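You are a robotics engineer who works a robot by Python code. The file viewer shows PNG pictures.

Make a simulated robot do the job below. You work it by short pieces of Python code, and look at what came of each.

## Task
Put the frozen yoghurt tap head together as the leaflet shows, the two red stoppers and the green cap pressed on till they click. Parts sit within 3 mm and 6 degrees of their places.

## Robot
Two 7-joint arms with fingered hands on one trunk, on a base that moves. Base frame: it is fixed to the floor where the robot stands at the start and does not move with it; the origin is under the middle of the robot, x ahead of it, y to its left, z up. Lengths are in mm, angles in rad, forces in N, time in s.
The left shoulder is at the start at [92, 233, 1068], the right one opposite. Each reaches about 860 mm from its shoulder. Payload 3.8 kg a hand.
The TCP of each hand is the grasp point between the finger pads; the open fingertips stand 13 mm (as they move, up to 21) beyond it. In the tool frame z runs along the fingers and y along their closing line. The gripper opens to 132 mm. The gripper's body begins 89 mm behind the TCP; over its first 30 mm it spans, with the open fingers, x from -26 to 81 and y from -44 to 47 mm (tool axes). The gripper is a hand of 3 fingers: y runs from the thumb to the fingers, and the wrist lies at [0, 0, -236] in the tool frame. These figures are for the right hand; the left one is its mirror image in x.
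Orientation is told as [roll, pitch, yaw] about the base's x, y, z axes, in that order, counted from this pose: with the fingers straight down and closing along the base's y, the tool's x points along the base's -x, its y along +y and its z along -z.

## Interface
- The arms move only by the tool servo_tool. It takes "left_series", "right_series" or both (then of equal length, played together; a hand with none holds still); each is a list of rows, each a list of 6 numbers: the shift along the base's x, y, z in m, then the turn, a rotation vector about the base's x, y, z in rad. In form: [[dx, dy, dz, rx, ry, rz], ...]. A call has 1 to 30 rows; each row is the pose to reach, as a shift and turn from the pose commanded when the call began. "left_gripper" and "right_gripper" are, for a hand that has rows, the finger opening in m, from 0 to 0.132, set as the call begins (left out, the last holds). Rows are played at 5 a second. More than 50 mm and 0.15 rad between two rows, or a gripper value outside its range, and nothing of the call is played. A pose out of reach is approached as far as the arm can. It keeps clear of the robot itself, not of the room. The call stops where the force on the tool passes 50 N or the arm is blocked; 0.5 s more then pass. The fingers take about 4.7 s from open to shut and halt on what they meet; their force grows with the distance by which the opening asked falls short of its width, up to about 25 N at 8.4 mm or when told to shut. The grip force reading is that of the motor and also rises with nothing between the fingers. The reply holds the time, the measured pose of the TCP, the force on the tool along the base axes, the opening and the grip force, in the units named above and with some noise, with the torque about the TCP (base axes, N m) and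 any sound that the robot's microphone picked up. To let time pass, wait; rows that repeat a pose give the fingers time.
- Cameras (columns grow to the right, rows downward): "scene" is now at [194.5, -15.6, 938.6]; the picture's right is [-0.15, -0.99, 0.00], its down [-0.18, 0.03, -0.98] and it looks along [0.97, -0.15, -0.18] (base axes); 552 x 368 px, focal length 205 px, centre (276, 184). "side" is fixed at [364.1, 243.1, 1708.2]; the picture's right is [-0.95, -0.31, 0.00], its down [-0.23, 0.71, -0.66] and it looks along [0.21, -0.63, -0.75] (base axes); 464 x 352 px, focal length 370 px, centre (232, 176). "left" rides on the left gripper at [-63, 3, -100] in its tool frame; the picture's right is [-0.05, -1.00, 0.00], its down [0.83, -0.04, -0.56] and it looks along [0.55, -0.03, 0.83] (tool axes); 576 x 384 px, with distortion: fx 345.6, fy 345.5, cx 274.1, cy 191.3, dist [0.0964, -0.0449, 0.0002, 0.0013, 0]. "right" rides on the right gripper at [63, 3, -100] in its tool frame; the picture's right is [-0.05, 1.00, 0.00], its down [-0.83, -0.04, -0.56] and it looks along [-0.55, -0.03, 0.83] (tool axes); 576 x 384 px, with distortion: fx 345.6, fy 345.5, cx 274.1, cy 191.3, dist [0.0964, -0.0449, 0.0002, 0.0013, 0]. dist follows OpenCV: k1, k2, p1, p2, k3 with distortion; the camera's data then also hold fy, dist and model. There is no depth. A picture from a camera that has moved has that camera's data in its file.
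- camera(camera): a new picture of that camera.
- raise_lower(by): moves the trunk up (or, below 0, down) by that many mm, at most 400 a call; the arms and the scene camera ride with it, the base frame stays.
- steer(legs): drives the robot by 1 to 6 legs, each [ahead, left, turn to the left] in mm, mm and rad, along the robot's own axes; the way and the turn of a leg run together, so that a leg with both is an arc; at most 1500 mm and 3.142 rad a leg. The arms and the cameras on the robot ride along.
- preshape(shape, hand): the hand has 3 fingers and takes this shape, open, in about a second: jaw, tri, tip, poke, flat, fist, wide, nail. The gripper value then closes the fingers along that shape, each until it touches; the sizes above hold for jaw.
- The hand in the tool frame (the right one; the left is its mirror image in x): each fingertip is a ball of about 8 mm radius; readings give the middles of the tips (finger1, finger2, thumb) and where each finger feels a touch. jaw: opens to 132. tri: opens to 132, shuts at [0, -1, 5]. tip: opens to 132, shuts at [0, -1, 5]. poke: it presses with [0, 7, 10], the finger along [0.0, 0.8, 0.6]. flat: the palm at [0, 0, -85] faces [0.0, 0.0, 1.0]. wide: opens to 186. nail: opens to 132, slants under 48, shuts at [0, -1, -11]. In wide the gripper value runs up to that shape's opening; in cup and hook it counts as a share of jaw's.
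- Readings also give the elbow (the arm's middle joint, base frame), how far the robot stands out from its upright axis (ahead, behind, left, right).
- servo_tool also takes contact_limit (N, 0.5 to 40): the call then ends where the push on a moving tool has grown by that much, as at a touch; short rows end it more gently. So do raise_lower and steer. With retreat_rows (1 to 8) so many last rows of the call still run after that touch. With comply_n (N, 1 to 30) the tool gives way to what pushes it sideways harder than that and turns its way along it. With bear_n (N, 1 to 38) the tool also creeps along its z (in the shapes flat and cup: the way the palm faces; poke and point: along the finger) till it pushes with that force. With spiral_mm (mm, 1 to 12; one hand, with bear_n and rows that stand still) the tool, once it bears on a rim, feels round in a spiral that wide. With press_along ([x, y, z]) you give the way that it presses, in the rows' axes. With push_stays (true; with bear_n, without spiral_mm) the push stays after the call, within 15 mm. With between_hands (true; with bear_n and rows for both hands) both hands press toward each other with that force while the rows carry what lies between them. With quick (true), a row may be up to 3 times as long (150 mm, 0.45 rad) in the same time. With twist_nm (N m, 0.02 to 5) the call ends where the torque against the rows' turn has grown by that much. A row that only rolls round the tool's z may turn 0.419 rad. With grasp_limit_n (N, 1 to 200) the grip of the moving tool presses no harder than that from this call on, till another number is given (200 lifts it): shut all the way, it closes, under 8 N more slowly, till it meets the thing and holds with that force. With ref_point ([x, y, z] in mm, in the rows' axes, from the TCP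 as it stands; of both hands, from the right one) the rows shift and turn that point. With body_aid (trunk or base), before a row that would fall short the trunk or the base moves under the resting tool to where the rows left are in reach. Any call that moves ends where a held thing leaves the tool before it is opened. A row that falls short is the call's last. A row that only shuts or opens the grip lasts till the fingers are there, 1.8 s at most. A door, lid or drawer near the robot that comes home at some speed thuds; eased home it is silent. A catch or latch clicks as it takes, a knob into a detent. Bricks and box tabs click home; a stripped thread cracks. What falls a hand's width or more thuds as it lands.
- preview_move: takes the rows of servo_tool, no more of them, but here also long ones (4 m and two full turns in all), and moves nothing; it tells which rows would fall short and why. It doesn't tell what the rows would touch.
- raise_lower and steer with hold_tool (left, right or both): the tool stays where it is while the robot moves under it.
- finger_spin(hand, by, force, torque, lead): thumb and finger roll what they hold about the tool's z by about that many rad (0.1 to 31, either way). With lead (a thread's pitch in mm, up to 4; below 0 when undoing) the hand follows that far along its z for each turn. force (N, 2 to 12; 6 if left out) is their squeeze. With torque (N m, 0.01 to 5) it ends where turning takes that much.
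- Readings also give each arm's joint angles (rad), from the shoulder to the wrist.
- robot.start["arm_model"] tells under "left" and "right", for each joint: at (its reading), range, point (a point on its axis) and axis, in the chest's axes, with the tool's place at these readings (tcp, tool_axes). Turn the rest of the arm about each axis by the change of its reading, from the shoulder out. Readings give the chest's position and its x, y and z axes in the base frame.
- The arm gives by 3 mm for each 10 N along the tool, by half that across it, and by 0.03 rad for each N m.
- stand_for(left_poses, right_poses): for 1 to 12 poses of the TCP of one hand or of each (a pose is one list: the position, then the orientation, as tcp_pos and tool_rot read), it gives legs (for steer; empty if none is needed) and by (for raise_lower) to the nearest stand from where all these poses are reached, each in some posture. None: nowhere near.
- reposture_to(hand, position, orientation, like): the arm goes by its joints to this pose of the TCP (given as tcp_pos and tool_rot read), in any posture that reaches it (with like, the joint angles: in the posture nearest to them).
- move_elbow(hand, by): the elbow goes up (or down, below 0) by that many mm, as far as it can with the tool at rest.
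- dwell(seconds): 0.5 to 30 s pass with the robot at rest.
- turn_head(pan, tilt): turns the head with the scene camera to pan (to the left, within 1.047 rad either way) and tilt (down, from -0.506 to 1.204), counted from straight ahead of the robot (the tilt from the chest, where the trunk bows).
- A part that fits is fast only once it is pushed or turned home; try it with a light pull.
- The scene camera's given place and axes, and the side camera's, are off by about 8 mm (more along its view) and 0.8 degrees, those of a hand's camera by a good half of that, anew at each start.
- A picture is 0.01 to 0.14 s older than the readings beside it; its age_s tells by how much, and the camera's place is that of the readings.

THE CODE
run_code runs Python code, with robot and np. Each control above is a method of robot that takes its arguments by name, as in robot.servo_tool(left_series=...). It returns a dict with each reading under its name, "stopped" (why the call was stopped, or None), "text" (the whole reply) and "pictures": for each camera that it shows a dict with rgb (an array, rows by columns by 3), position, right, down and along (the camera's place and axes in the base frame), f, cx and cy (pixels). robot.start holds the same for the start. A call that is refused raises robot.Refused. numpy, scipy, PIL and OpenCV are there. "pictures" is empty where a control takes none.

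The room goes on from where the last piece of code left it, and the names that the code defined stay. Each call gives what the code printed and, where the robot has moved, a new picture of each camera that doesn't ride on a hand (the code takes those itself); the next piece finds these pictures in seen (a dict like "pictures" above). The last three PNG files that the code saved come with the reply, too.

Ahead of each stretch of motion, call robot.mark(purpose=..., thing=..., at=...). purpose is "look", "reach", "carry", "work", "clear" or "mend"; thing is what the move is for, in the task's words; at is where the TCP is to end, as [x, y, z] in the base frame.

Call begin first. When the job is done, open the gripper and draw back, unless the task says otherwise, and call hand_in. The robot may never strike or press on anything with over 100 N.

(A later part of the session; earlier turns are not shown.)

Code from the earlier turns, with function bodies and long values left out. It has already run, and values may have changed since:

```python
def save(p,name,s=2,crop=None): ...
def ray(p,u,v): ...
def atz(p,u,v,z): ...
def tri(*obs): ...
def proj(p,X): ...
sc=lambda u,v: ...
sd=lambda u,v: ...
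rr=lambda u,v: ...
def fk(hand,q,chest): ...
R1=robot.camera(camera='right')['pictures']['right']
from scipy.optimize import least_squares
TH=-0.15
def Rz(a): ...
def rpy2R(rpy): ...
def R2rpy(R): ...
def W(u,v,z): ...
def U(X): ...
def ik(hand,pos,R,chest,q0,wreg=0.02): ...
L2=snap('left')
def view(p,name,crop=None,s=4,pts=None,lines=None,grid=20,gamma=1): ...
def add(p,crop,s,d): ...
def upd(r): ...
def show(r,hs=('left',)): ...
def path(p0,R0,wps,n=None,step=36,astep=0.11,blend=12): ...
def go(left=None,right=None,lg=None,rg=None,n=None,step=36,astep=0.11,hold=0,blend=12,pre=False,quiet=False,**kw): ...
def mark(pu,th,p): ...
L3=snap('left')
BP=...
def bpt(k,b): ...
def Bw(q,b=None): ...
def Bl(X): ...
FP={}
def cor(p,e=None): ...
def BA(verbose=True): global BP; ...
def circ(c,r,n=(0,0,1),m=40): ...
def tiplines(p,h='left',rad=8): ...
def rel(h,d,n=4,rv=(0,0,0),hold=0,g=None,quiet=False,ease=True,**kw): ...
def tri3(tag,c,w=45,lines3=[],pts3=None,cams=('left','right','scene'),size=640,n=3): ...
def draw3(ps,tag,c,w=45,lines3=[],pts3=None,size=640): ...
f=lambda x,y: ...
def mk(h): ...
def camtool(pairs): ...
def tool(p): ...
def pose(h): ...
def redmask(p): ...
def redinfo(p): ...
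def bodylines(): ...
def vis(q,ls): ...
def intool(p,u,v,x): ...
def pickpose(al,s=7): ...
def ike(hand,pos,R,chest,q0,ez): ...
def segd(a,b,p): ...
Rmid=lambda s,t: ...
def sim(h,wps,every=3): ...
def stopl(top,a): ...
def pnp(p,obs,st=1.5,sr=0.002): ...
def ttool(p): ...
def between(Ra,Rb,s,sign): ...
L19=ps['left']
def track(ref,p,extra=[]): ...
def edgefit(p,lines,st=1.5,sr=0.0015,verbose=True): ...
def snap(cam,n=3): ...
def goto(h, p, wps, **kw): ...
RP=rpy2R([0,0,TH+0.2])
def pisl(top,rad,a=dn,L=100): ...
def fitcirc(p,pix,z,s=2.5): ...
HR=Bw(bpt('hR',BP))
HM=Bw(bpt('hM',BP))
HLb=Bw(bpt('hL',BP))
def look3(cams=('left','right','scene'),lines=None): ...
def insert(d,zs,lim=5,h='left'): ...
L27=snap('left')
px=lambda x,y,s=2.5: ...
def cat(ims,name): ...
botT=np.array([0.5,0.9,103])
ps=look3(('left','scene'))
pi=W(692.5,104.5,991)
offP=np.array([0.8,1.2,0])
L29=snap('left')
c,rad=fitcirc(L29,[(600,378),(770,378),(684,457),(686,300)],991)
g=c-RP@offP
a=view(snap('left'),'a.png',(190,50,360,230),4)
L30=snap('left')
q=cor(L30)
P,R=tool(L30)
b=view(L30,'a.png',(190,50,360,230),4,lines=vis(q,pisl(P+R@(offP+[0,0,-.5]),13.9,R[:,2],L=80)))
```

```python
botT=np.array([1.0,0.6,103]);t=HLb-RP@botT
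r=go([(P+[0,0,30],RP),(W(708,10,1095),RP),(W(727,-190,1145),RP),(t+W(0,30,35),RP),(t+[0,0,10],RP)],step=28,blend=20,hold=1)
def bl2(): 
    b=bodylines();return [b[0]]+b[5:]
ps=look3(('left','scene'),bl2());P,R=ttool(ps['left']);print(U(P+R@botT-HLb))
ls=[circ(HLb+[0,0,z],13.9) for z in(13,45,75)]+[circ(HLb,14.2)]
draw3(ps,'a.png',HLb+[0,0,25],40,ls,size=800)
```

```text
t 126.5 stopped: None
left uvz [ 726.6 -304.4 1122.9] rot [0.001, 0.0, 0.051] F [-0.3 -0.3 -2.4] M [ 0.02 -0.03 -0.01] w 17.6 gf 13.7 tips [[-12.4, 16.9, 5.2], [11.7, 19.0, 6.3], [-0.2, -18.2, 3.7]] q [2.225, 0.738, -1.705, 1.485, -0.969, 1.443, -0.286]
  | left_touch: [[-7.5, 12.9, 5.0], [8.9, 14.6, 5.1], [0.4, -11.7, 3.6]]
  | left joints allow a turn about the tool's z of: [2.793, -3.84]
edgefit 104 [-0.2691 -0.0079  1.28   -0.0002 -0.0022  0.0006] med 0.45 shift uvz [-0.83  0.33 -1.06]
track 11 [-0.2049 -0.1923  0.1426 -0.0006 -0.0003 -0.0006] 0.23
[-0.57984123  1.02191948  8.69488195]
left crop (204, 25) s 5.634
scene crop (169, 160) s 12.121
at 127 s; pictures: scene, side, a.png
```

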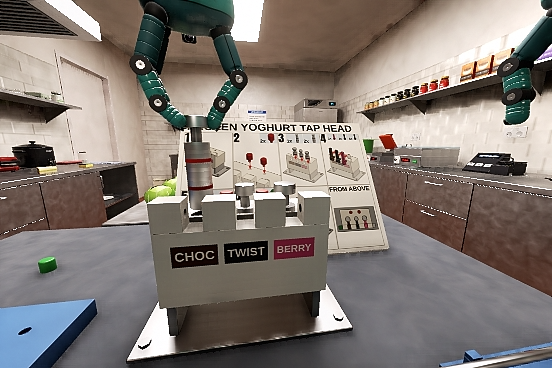

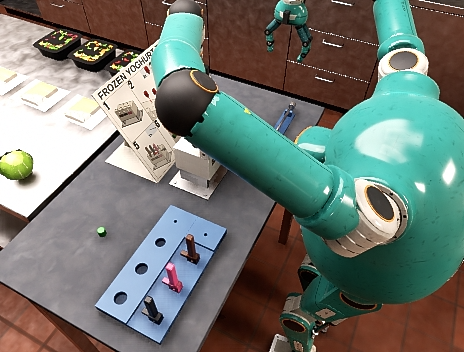

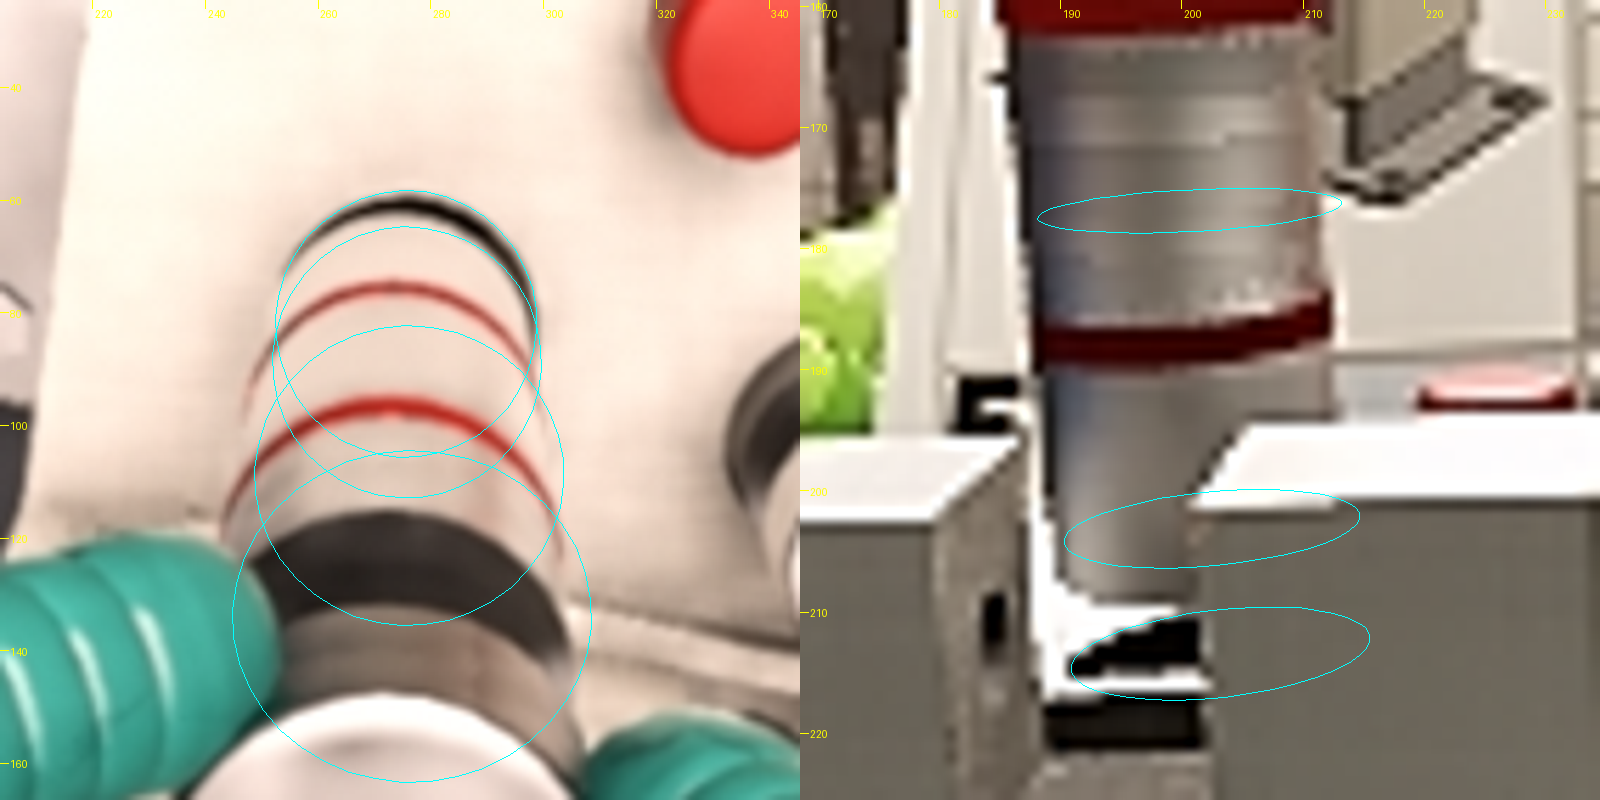

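```python
r=insert(W(0.2,-1.4,0),[2,5,8,11,16,25,35,45,55,65,71,75,78,81,84])
ps=look3(('left','scene'),bl2()[1:]);P,R=ttool(ps['left']);print(U(P+R@botT-HLb))
draw3(ps,'a.png',HM+[0,20,25],70,[circ(HM+[0,0,35],11.9),circ(HR+[0,0,35],13.9),circ(HLb+[0,0,35],13.9)],size=800)
view(L3,'b.png',(0,10,150,150),8)
```

```text
t 131.2 stopped: stopped in row 15 (left hand): the force on the tool changed by as much as was asked; the commanded pose now lies on the row's line, as far along as the tool got
left uvz [ 728.9 -307.  1044.3] rot [0.0, -0.002, 0.052] F [-0.1 -0.2 -1.7] M [ 0.01  0.01 -0.01] w 17.7 gf 14.3 tips [[-12.4, 16.9, 5.2], [11.8, 18.1, 5.0], [-0.2, -18.2, 3.7]] q [2.117, 0.71, -1.745, 1.573, -1.072, 1.299, -0.222]
  | left_touch: [[-8.6, 11.8, 5.2], [8.7, 13.9, 5.1], [-0.2, -12.8, 3.7]]
  | left joints allow a turn about the tool's z of: [2.793, -3.84]
  | stopped in row 15 (left hand): the force on the tool changed by as much as was asked; the commanded pose now lies on the row's line, as far along as the tool got
edgefit 111 [-0.3353 -0.1514  0.3128  0.0003  0.0003  0.0006] med 0.2 shift uvz [-0.09  0.28 -0.36]
track 10 [-0.2832  0.0481  0.2255 -0.0002 -0.0001 -0.0005] 0.17
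[  0.11368014  -1.15111943 -69.21272119]
left crop (165, 9) s 2.222
scene crop (169, 134) s 6.897
at 131 s; pictures: scene, side, a.png, b.png
```

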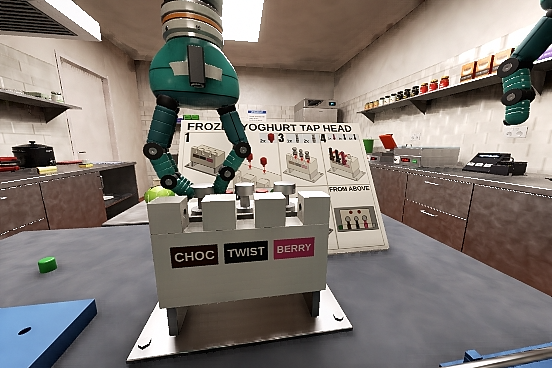

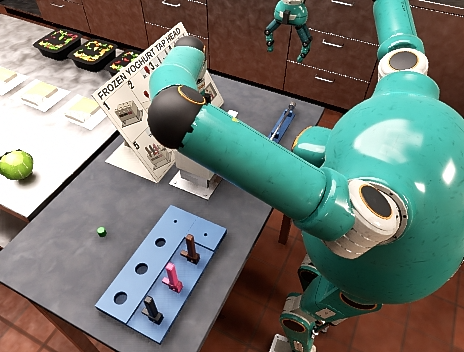

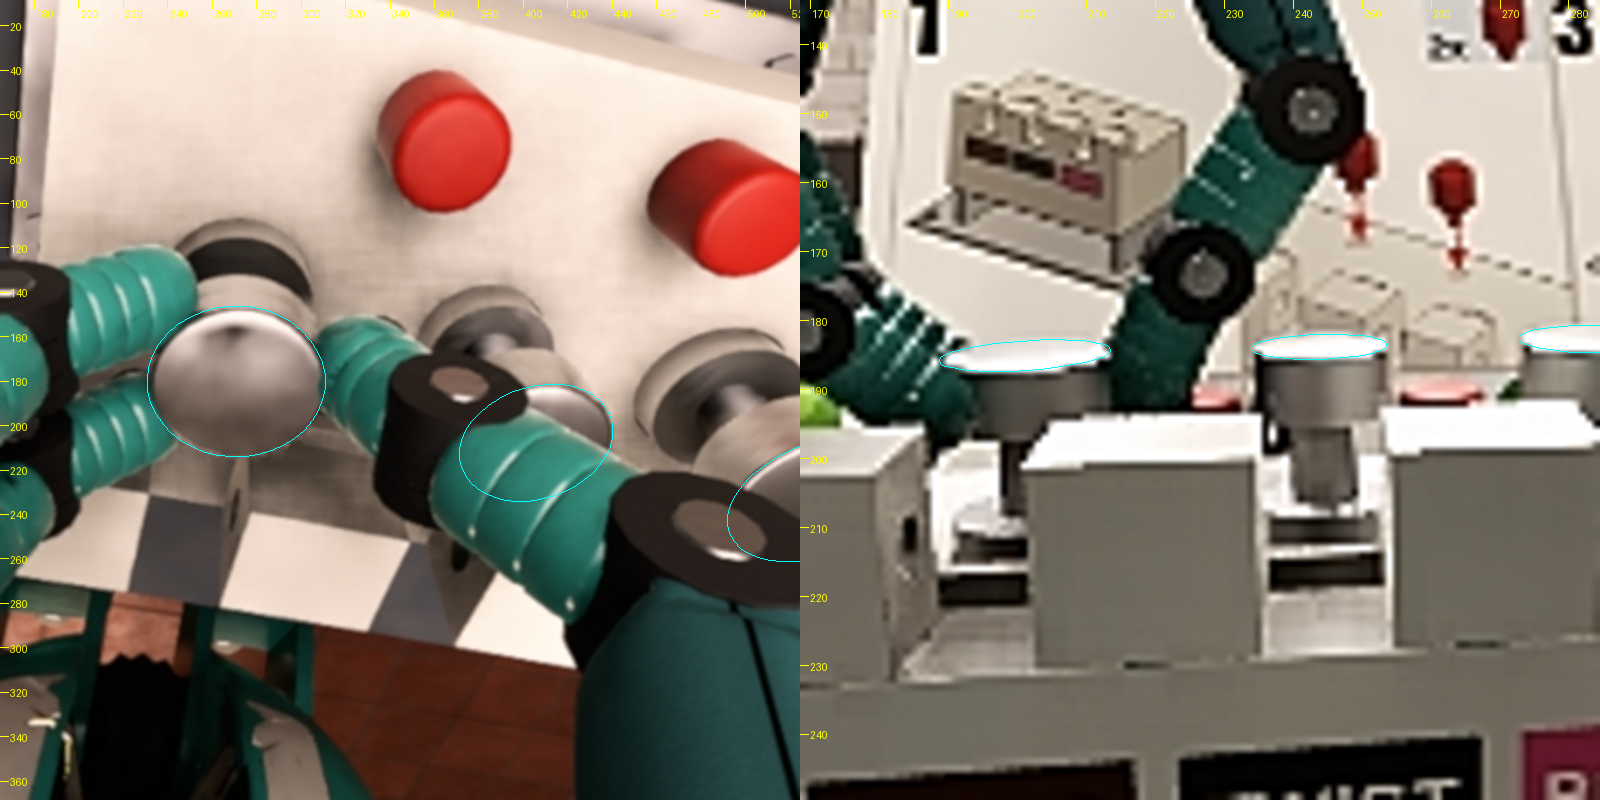

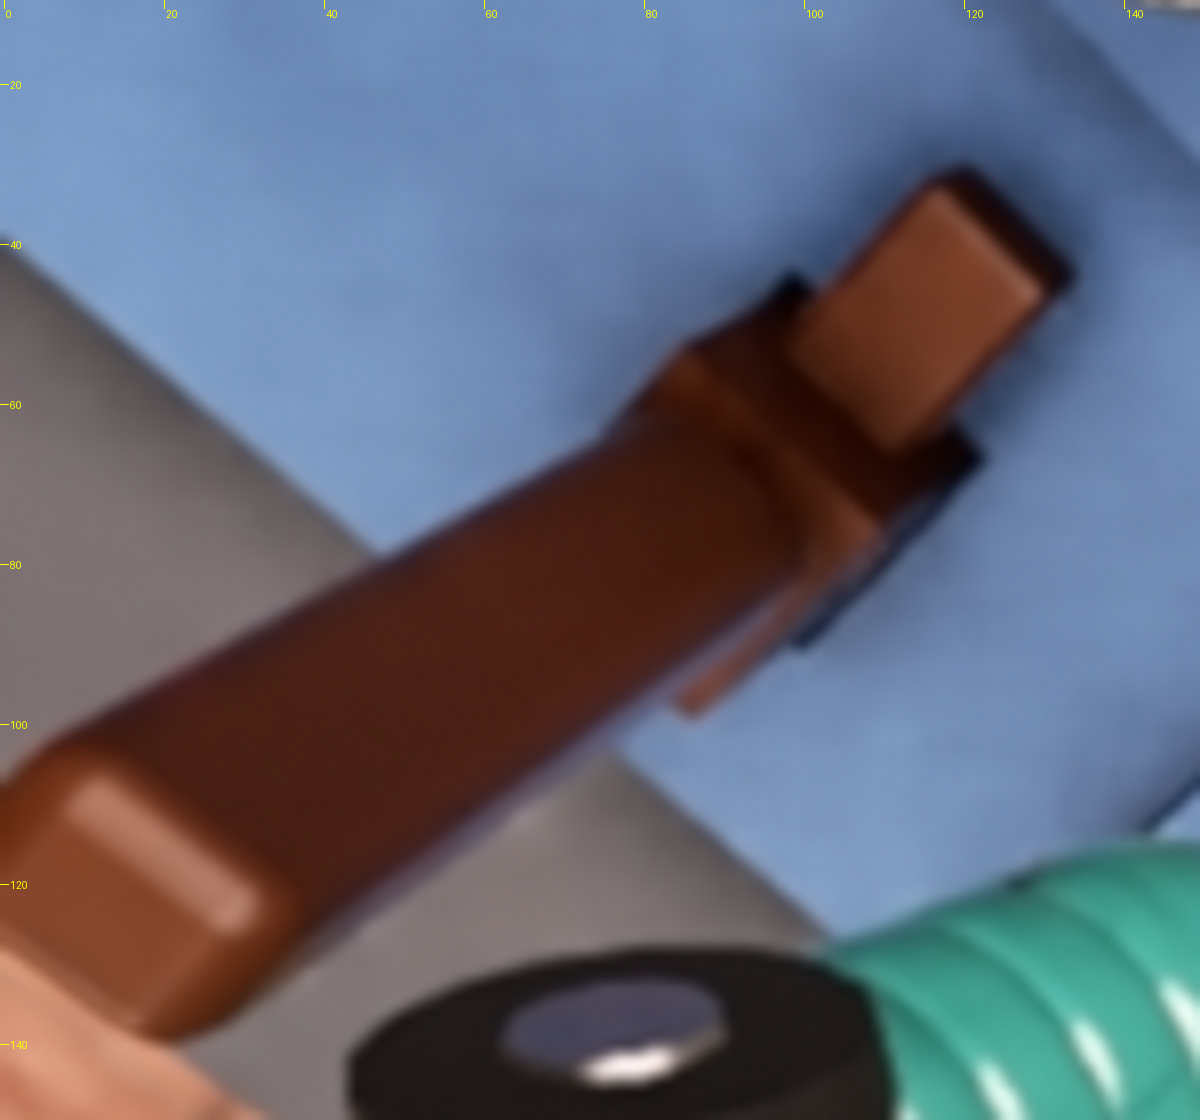

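```python
HO=[]
def addh(p,crop,s,nm,d):
    for k,(x,y) in d.items(): HO.append((cor(p),nm,k,np.array([crop[0]+x/s-.5,crop[1]+y/s-.5])))
addh(L3,(0,10),8,'br',dict(oTL=(935,188),oTR=(1045,296),oBL=(967,162),oBR=(1079,272),tBL=(678,349),tBR=(884,531),tFR=(690,722),bBL=(795,270),bBR=(987,457),bFR=(799,652)))
addh(L2,(0,0),7,'br',dict(bBR=(1146,627),bFR=(1173,775),tFR=(1135,820),tBL=(1003,664),oTL=(1020,518),oTR=(1090,518),top=(909,932)))
addh(L2,(0,0),7,'pk',dict(bBR=(661,599),bFR=(704,755),tFR=(644,801),tBL=(485,638),oTL=(499,487),oTR=(578,488),hR=(665,694)))
addh(L2,(0,0),7,'bk',dict(bBR=(156,573),bFR=(215,732),tFR=(138,772)))
addh(R1,(240,190),7,'br',dict(bFR=(175,125),bFL=(277,131),tFR=(174,198),tFL=(272,201),top=(209,568)))
addh(R1,(240,190),7,'pk',dict(bFR=(586,155),bFL=(687,160),tFR=(598,227),tFL=(697,232),top=(701,601)))
addh(R1,(240,190),7,'bk',dict(bFR=(998,188),bFL=(1097,190),tFL=(1129,265),top=(1199,637)))
def hp(k,m):
    a,b,h,t,w,z1,z2,H,hz=m;sg={'L':1,'R':-1}
    if k=='top':return [0,0,H]
    if k=='hR':return [0,-b,hz]
    if k[0]=='o':return [t,sg[k[2]]*w,z2 if k[1]=='T' else z1]
    return [a if k[1]=='B' else -a,sg[k[2]]*b,h if k[0]=='t' else 0]
ix={'br':0,'pk':1,'bk':2}
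def f(x):
    return np.concatenate([proj(q,Rz(x[12+3*ix[nm]])@hp(k,x[:9])+[x[10+3*ix[nm]],x[11+3*ix[nm]],x[9]])[0]-o for q,nm,k,o in HO])
x0=np.r_[12,9,25,34,6,10,20,100,15,895,np.concatenate([np.r_[FP[k][:2],TH] for k in('haBr','haPk','haBk')])]
s=least_squares(f,x0,loss='soft_l1',f_scale=.5,x_scale='jac');print(s.x[:10].round(1),s.fun.std())
HM_=s.x[:9];HP={nm:(np.array([s.x[10+3*i],s.x[11+3*i],s.x[9]]),s.x[12+3*i]) for nm,i in ix.items()}
for nm,(p,y) in HP.items():print(nm,U(p),y)
q=cor(R1);print('bar v width',np.linalg.norm(atz(q,240+164/7,190+540/7,992)-atz(q,240+258/7,190+543/7,992)))
q=cor(L27);print('bar v width',np.linalg.norm(atz(q,*px(546,735),992)-atz(q,*px(616,738),992)))
q=cor(L2);print('bar u depth',np.linalg.norm(atz(q,900/7,884/7,995)-atz(q,917/7,980/7,995)))
q=cor(L19);print('rail',Bl(atz(q,*px(122,212),BP['z'])),Bl(atz(q,*px(95,222),BP['z'])))
```

```text
[ 13.2   9.2  22.2  33.3   5.4   2.7  10.6 101.3   7.6 895.3] 0.48257071612824715
br [598.70736106 -56.28443904 895.31223006] -0.14208374675432553
pk [598.23924187  23.2844233  895.31223006] -0.14321825288773002
bk [597.73284965 103.38667292 895.31223006] -0.14287586830144902
bar v width 15.265383571551906
bar v width 15.13904563886854
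bar u depth 14.488646437491209
rail [-25.37876009  68.86043123   0.        ] [-29.73932638  69.0577546    0.        ]
at 131 s; pictures: none, as the robot has not moved
```

```python
P,R=pose('left');mark('clear','piston',P+[0,0,30])
r=rel('left',[0,0,0],n=1,g=29,hold=1,quiet=True)
RH=rpy2R([0,0,-0.142+np.pi/2]);ZB=887.6
def hlines(o,Rm):
    def box(x0,x1,y,z0,z1):
        ls=[np.array([[x0,-y,z],[x1,-y,z],[x1,y,z],[x0,y,z],[x0,-y,z]]) for z in(z0,z1)]
        return ls+[np.array([[x,yy,z0],[x,yy,z1]]) for x in(x0,x1) for yy in(-y,y)]
    ls=box(-13,13,9,0,30)+box(13,33.3,5.4,10.4,18.3)+box(-7.5,7.5,7.5,30,108)[:2]+[circ([0,9,15.2],4.2,[0,1,0])]
    return [(Rm@l.T).T+o for l in ls]
ho=np.r_[HP['pk'][0][:2],ZB];offH=np.array([0,1.0,0])
mark('reach','pink handle',ho+[0,0,61])
r=go([(P+[0,0,28],RP),(W(700,-230,1085),rpy2R([0,0,TH+.55])),(W(612,-25,1068),RH),(ho+[0,0,135]-RH@offH,RH)],blend=15,hold=1)
L31=snap('left');q=cor(L31)
view(L31,'a.png',None,2.5,lines=vis(q,hlines(ho,Rz(-.143))+hlines(np.r_[HP['br'][0][:2],ZB],Rz(-.143))),pts=proj(q,[FP[k] for k in('trFR','trFI','trI','trBR')]))
```

```text
t 136.4 stopped: None
left uvz [ 599.9   23.2 1022.8] rot [0.004, 0.0, 1.429] F [ 0.1 -0.5 -0.2] M [0.   0.   0.01] w 27.3 gf 0.1 tips [[-12.9, 21.9, 5.4], [12.1, 23.2, 6.2], [0.2, -24.1, 5.6]] q [2.232, 1.791, -2.093, 2.197, -1.304, 1.36, 0.714]
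  | left joints allow a turn about the tool's z of: [3.665, -2.269]
at 136 s; pictures: scene, side, a.png
```

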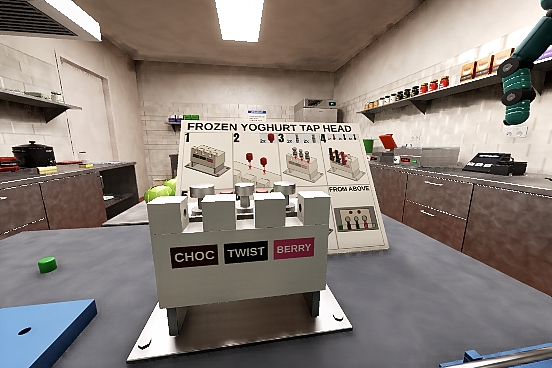

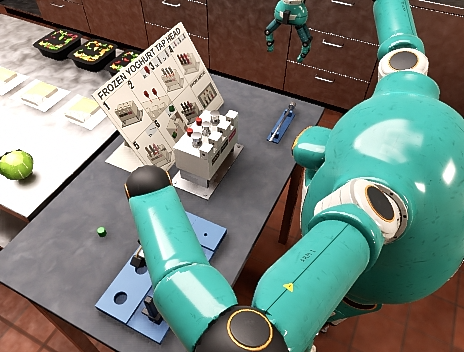

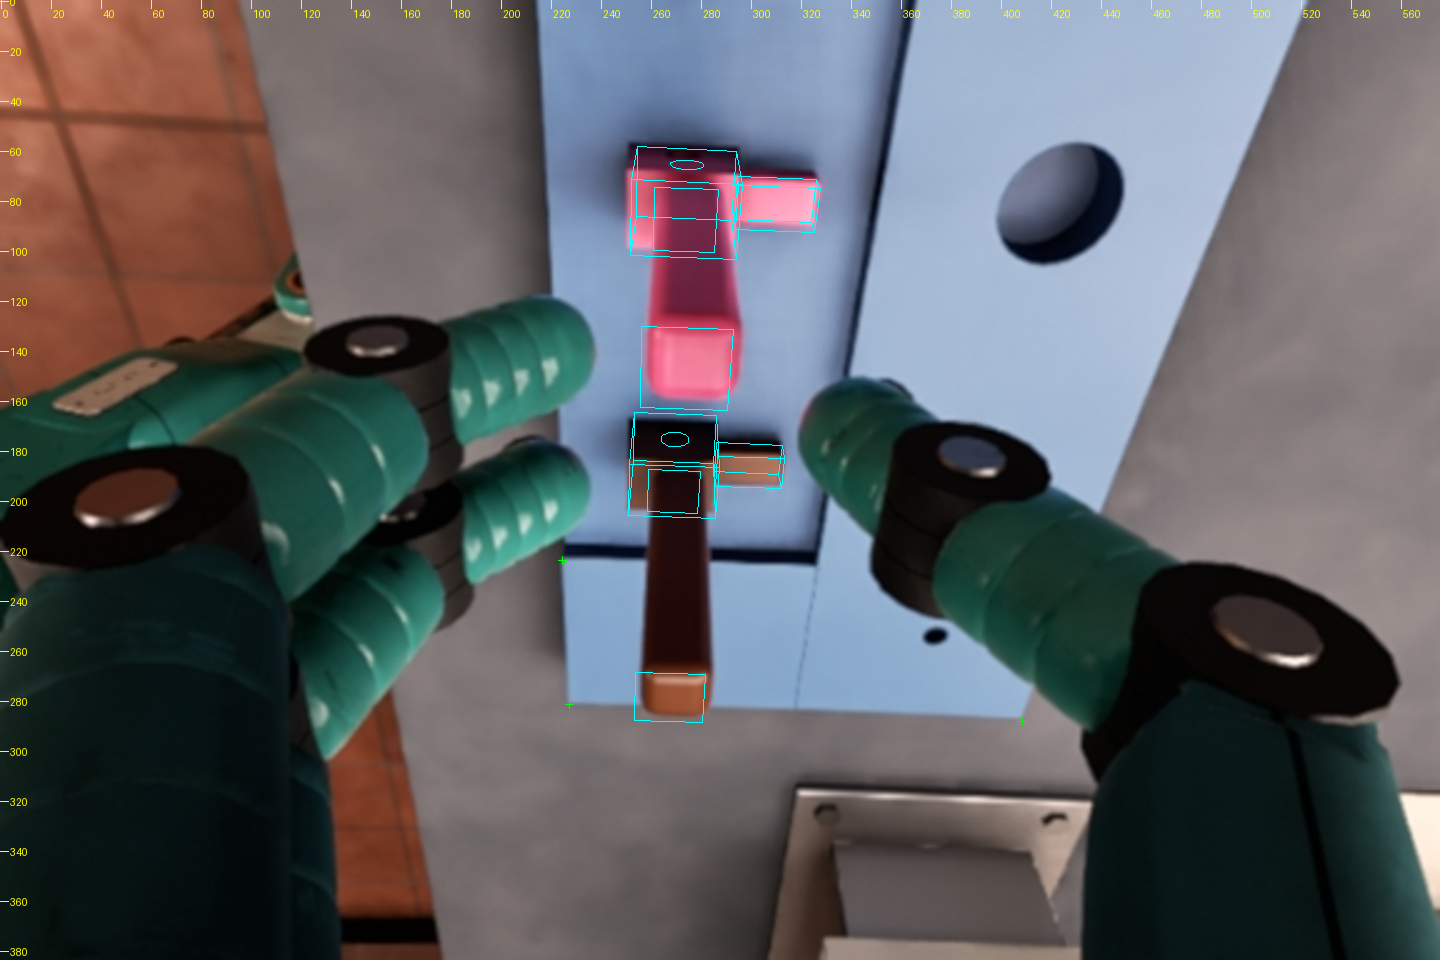

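```python
print(pnp(L31,[(FP['trBR'],px(1023,718)),(FP['trI'],px(817,565)),(FP['trFI'],px(562,558)),(FP['trFR'],px(569,702)),(FP['st2']-[0,0,16],px(935,636)),(Bw(bpt('plFL',BP)),px(795,788))]))
bt=atz(cor(L31),*px(694,363),995.5);print(U(bt),U(ttool(L31)[0]-tool(L31)[0]))
def hlines(o,Rm):
    def box(x0,x1,y,z0,z1):
        ls=[np.array([[x0,-y,z],[x1,-y,z],[x1,y,z],[x0,y,z],[x0,-y,z]]) for z in(z0,z1)]
        return ls+[np.array([[x,yy,z0],[x,yy,z1]]) for x in(x0,x1) for yy in(-y,y)]
    ls=box(-13,13,9,0,30)+box(13,33.3,5.4,10.4,18.3)+box(-5.7,9.5,7.6,30,107)[:2]+[circ([0,9,15.2],4.2,[0,1,0])]
    return [(Rm@l.T).T+o for l in ls]
g=bt-RH@np.array([0,2.0,0]);g[2]=949
r=goto('left',L31,[(g+[0,0,62],RH),(g,RH)],lg=22,n=6,blend=3,hold=1)
L32=snap('left');q=cor(L32)
print(pnp(L32,[(FP['trFR'],proj(q,FP['trFR'])[0])]))
view(L32,'a.png',None,2.5,lines=vis(q,hlines(ho,Rz(-.143))),pts=proj(q,[FP[k] for k in('trFR','trFI','trI','trBR')]));P,R=tool(L32);print(R.T@(np.r_[bt[:2],944]-P))
```

```text
(array([ 0.08402607,  0.60328266,  0.11427576, -0.00196628,  0.00059323,  0.00026347]), array([-0.60781759, -0.04341376,  0.0662499 ,  0.25354823, -0.03224228, -0.46260269,  0.02612248, -0.29717731, -0.22323354, -0.28890126,  0.93018378,  1.09565297]))
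[599.79499285  23.58936173 995.5       ] [ 0.20302902 -0.75524624  0.36724431]
t 138.1 stopped: None
left uvz [602.2  22.1 946.6] rot [-0.008, -0.005, 1.429] F [0.2 0.3 0.6] M [-0.    0.01 -0.04] w 21.6 gf 0.1 tips [[-11.8, 19.1, 5.7], [12.0, 19.3, 4.9], [-0.5, -19.9, 4.0]] q [2.046, 1.716, -2.15, 2.225, -1.468, 1.134, 0.785]
  | left joints allow a turn about the tool's z of: [3.665, -2.094]
(array([0., 0., 0., 0., 0., 0.]), array([0., 0.]))
[-1.99813184  1.59942817  3.46017682]
at 138 s; pictures: scene, side, a.png
```

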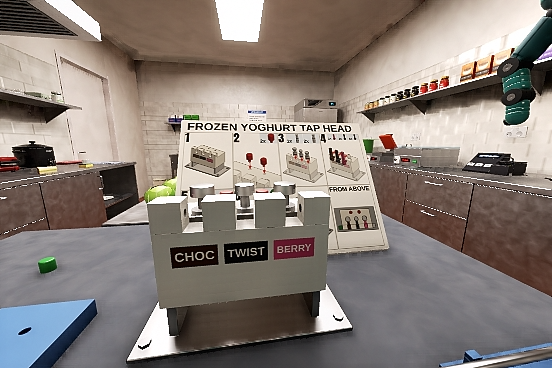

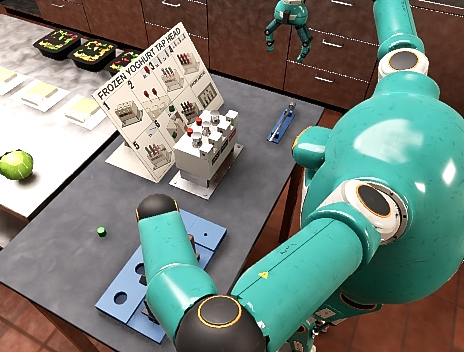

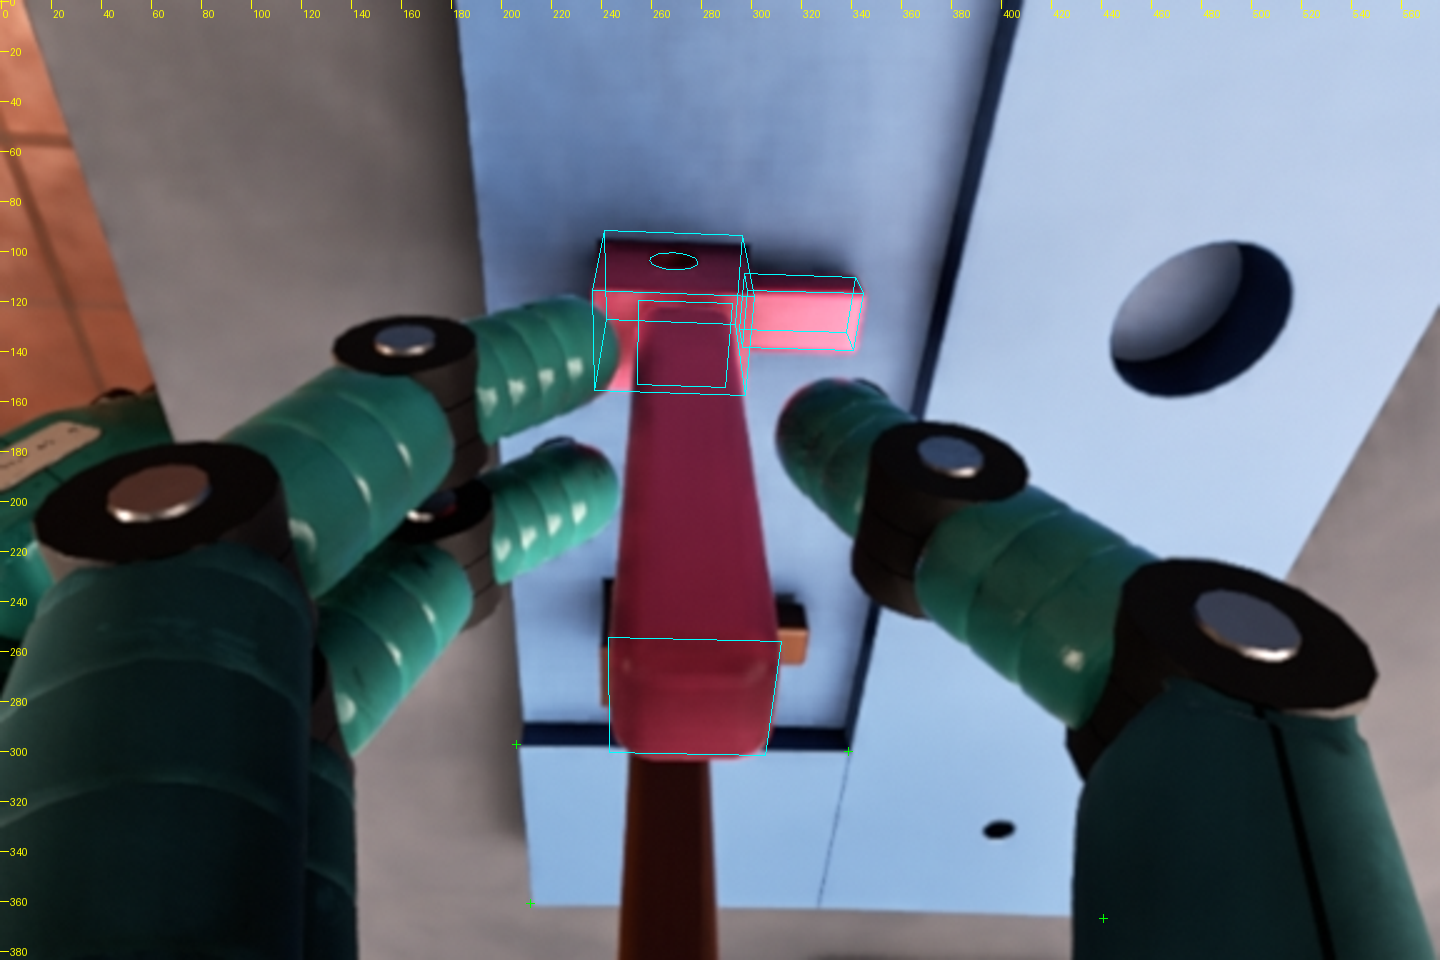

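```python
r=rel('left',W(0,1.1,0),n=1,g=0,hold=5,grasp_limit_n=7)
L33=snap('left');a=view(L33,'a.png',(190,70,370,320),4)
SL={k:Bw([BP['pu'],s*BP['p'],0]) for k,s in(('pk',-1),('bk',0),('br',1))}
mark('carry','pink handle',SL['pk']+[0,0,61])
r=rel('left',[0,0,5],n=2,hold=2)
L34=snap('left');b=view(L34,'a.png',(190,70,370,320),4);cat([a,b],'a.png')
```

```text
t 139.7 stopped: None
left uvz [602.4  22.8 946.8] rot [-0.008, -0.005, 1.429] F [-0.7 -0.2 -0.2] M [ 0.02  0.02 -0.02] w 11.9 gf 5.5 tips [[-12.3, 12.7, 5.0], [11.8, 13.1, 5.2], [0.2, -15.5, 3.9]] q [2.044, 1.717, -2.15, 2.224, -1.466, 1.134, 0.78]
  | left_mean force: [-0.32, -0.07, 0.33]
  | left_touch: [[-9.3, 8.1, 5.5], [7.7, 7.9, 5.2], [0.1, -7.2, 3.9]]
  | right_mean force: [-0.09, -0.2, -0.27]
  | left joints allow a turn about the tool's z of: [3.665, -2.269]
t 140.6 stopped: None
left uvz [602.   22.9 952.7] rot [-0.008, -0.005, 1.429] F [-0.9  0.3 -0.7] M [ 0.01  0.04 -0.02] w 12.3 gf 6.9 tips [[-12.3, 12.7, 5.0], [11.8, 13.1, 5.2], [0.2, -15.5, 3.9]] q [2.054, 1.724, -2.14, 2.224, -1.456, 1.152, 0.775]
  | left_mean force: [-0.21, 0.13, -0.07]
  | left_touch: [[-8.4, 8.3, 4.9], [7.2, 8.1, 5.1], [-0.1, -7.1, 3.4]]
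  | right_mean force: [-0.08, 0.08, -0.03]
  | left joints allow a turn about the tool's z of: [3.665, -2.269]
at 141 s; pictures: scene, side, a.png
```

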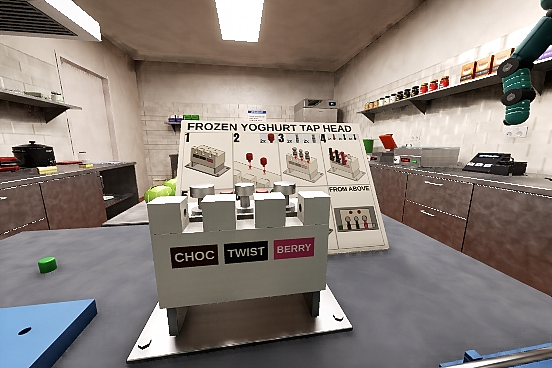

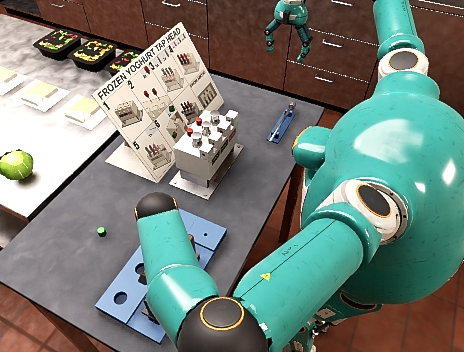

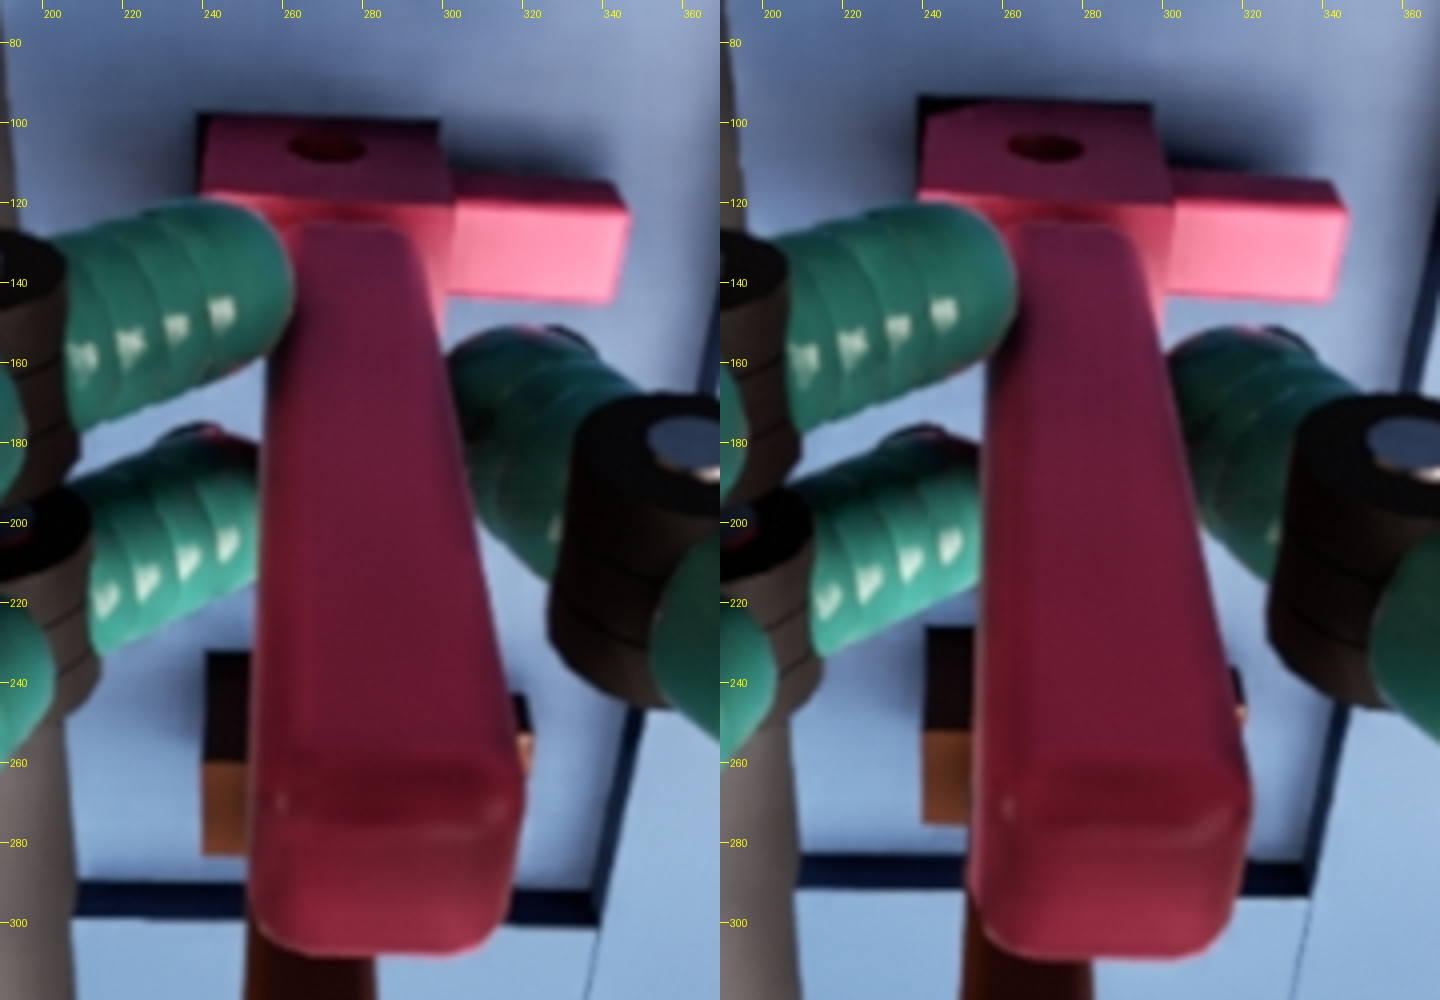

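```python
P,R=pose('left');oT=np.array([0,2.2,60.5])
def slotpose(k,u,z): return Bw([u,{'pk':-1,'bk':0,'br':1}[k]*BP['p'],z])
t=slotpose('pk',-93,4)-RH@oT
r=go([(P+[0,0,35],RH),(W(605,12,1078),RH),(W(618,-200,1090),RH),(t+W(-8,25,6),RH),(t,RH)],step=30,blend=15,hold=1)
def bl3():
    b=bodylines();return b[5:]+[circ(HM+[0,0,35],11.9),circ(HR+[0,0,35],13.9),circ(HLb+[0,0,35],13.9)]
ps=look3(lines=bl3());L35=ps['left'];P,R=ttool(L35)
RB=Rz(BP['yaw'])
hl=hlines(P+R@oT,RB)
draw3(ps,'a.png',slotpose('pk',-75,35),60,hl)
view(L35,'b.png',None,2.5,lines=vis(cor(L35),bl3()))
view(L35,'c.png',(200,70,380,320),5.5)
```

```text
t 145.2 stopped: None
left uvz [ 635.8 -405.2 1073.5] rot [0.003, 0.001, 1.438] F [ 0.1 -0.6 -0.4] M [ 0.03 -0.01 -0.01] w 12.4 gf 7.1 tips [[-12.3, 12.7, 5.0], [11.8, 13.1, 5.2], [0.2, -15.5, 3.9]] q [2.32, 0.524, -1.744, 1.655, -0.908, 1.22, 1.396]
  | left_touch: [[-9.0, 8.7, 5.1], [7.1, 7.6, 4.7], [-0.7, -8.1, 4.1]]
  | left joints allow a turn about the tool's z of: [4.538, -2.443]
edgefit 139 [-0.182  -0.5804 -0.1771  0.0014 -0.     -0.003 ] med 0.24 shift uvz [-0.25  0.71 -0.27]
track 12 [-0.2225 -0.0711  0.1648 -0.0005 -0.0002 -0.0003] 0.22
track 10 [ 0.1948 -0.4817  0.3551  0.0007  0.0006  0.0005] 0.1
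left crop (172, 4) s 2.254
right crop (200, 303) s 5.0
scene crop (234, 133) s 4.923
at 145 s; pictures: scene, side, a.png, b.png, c.png
```

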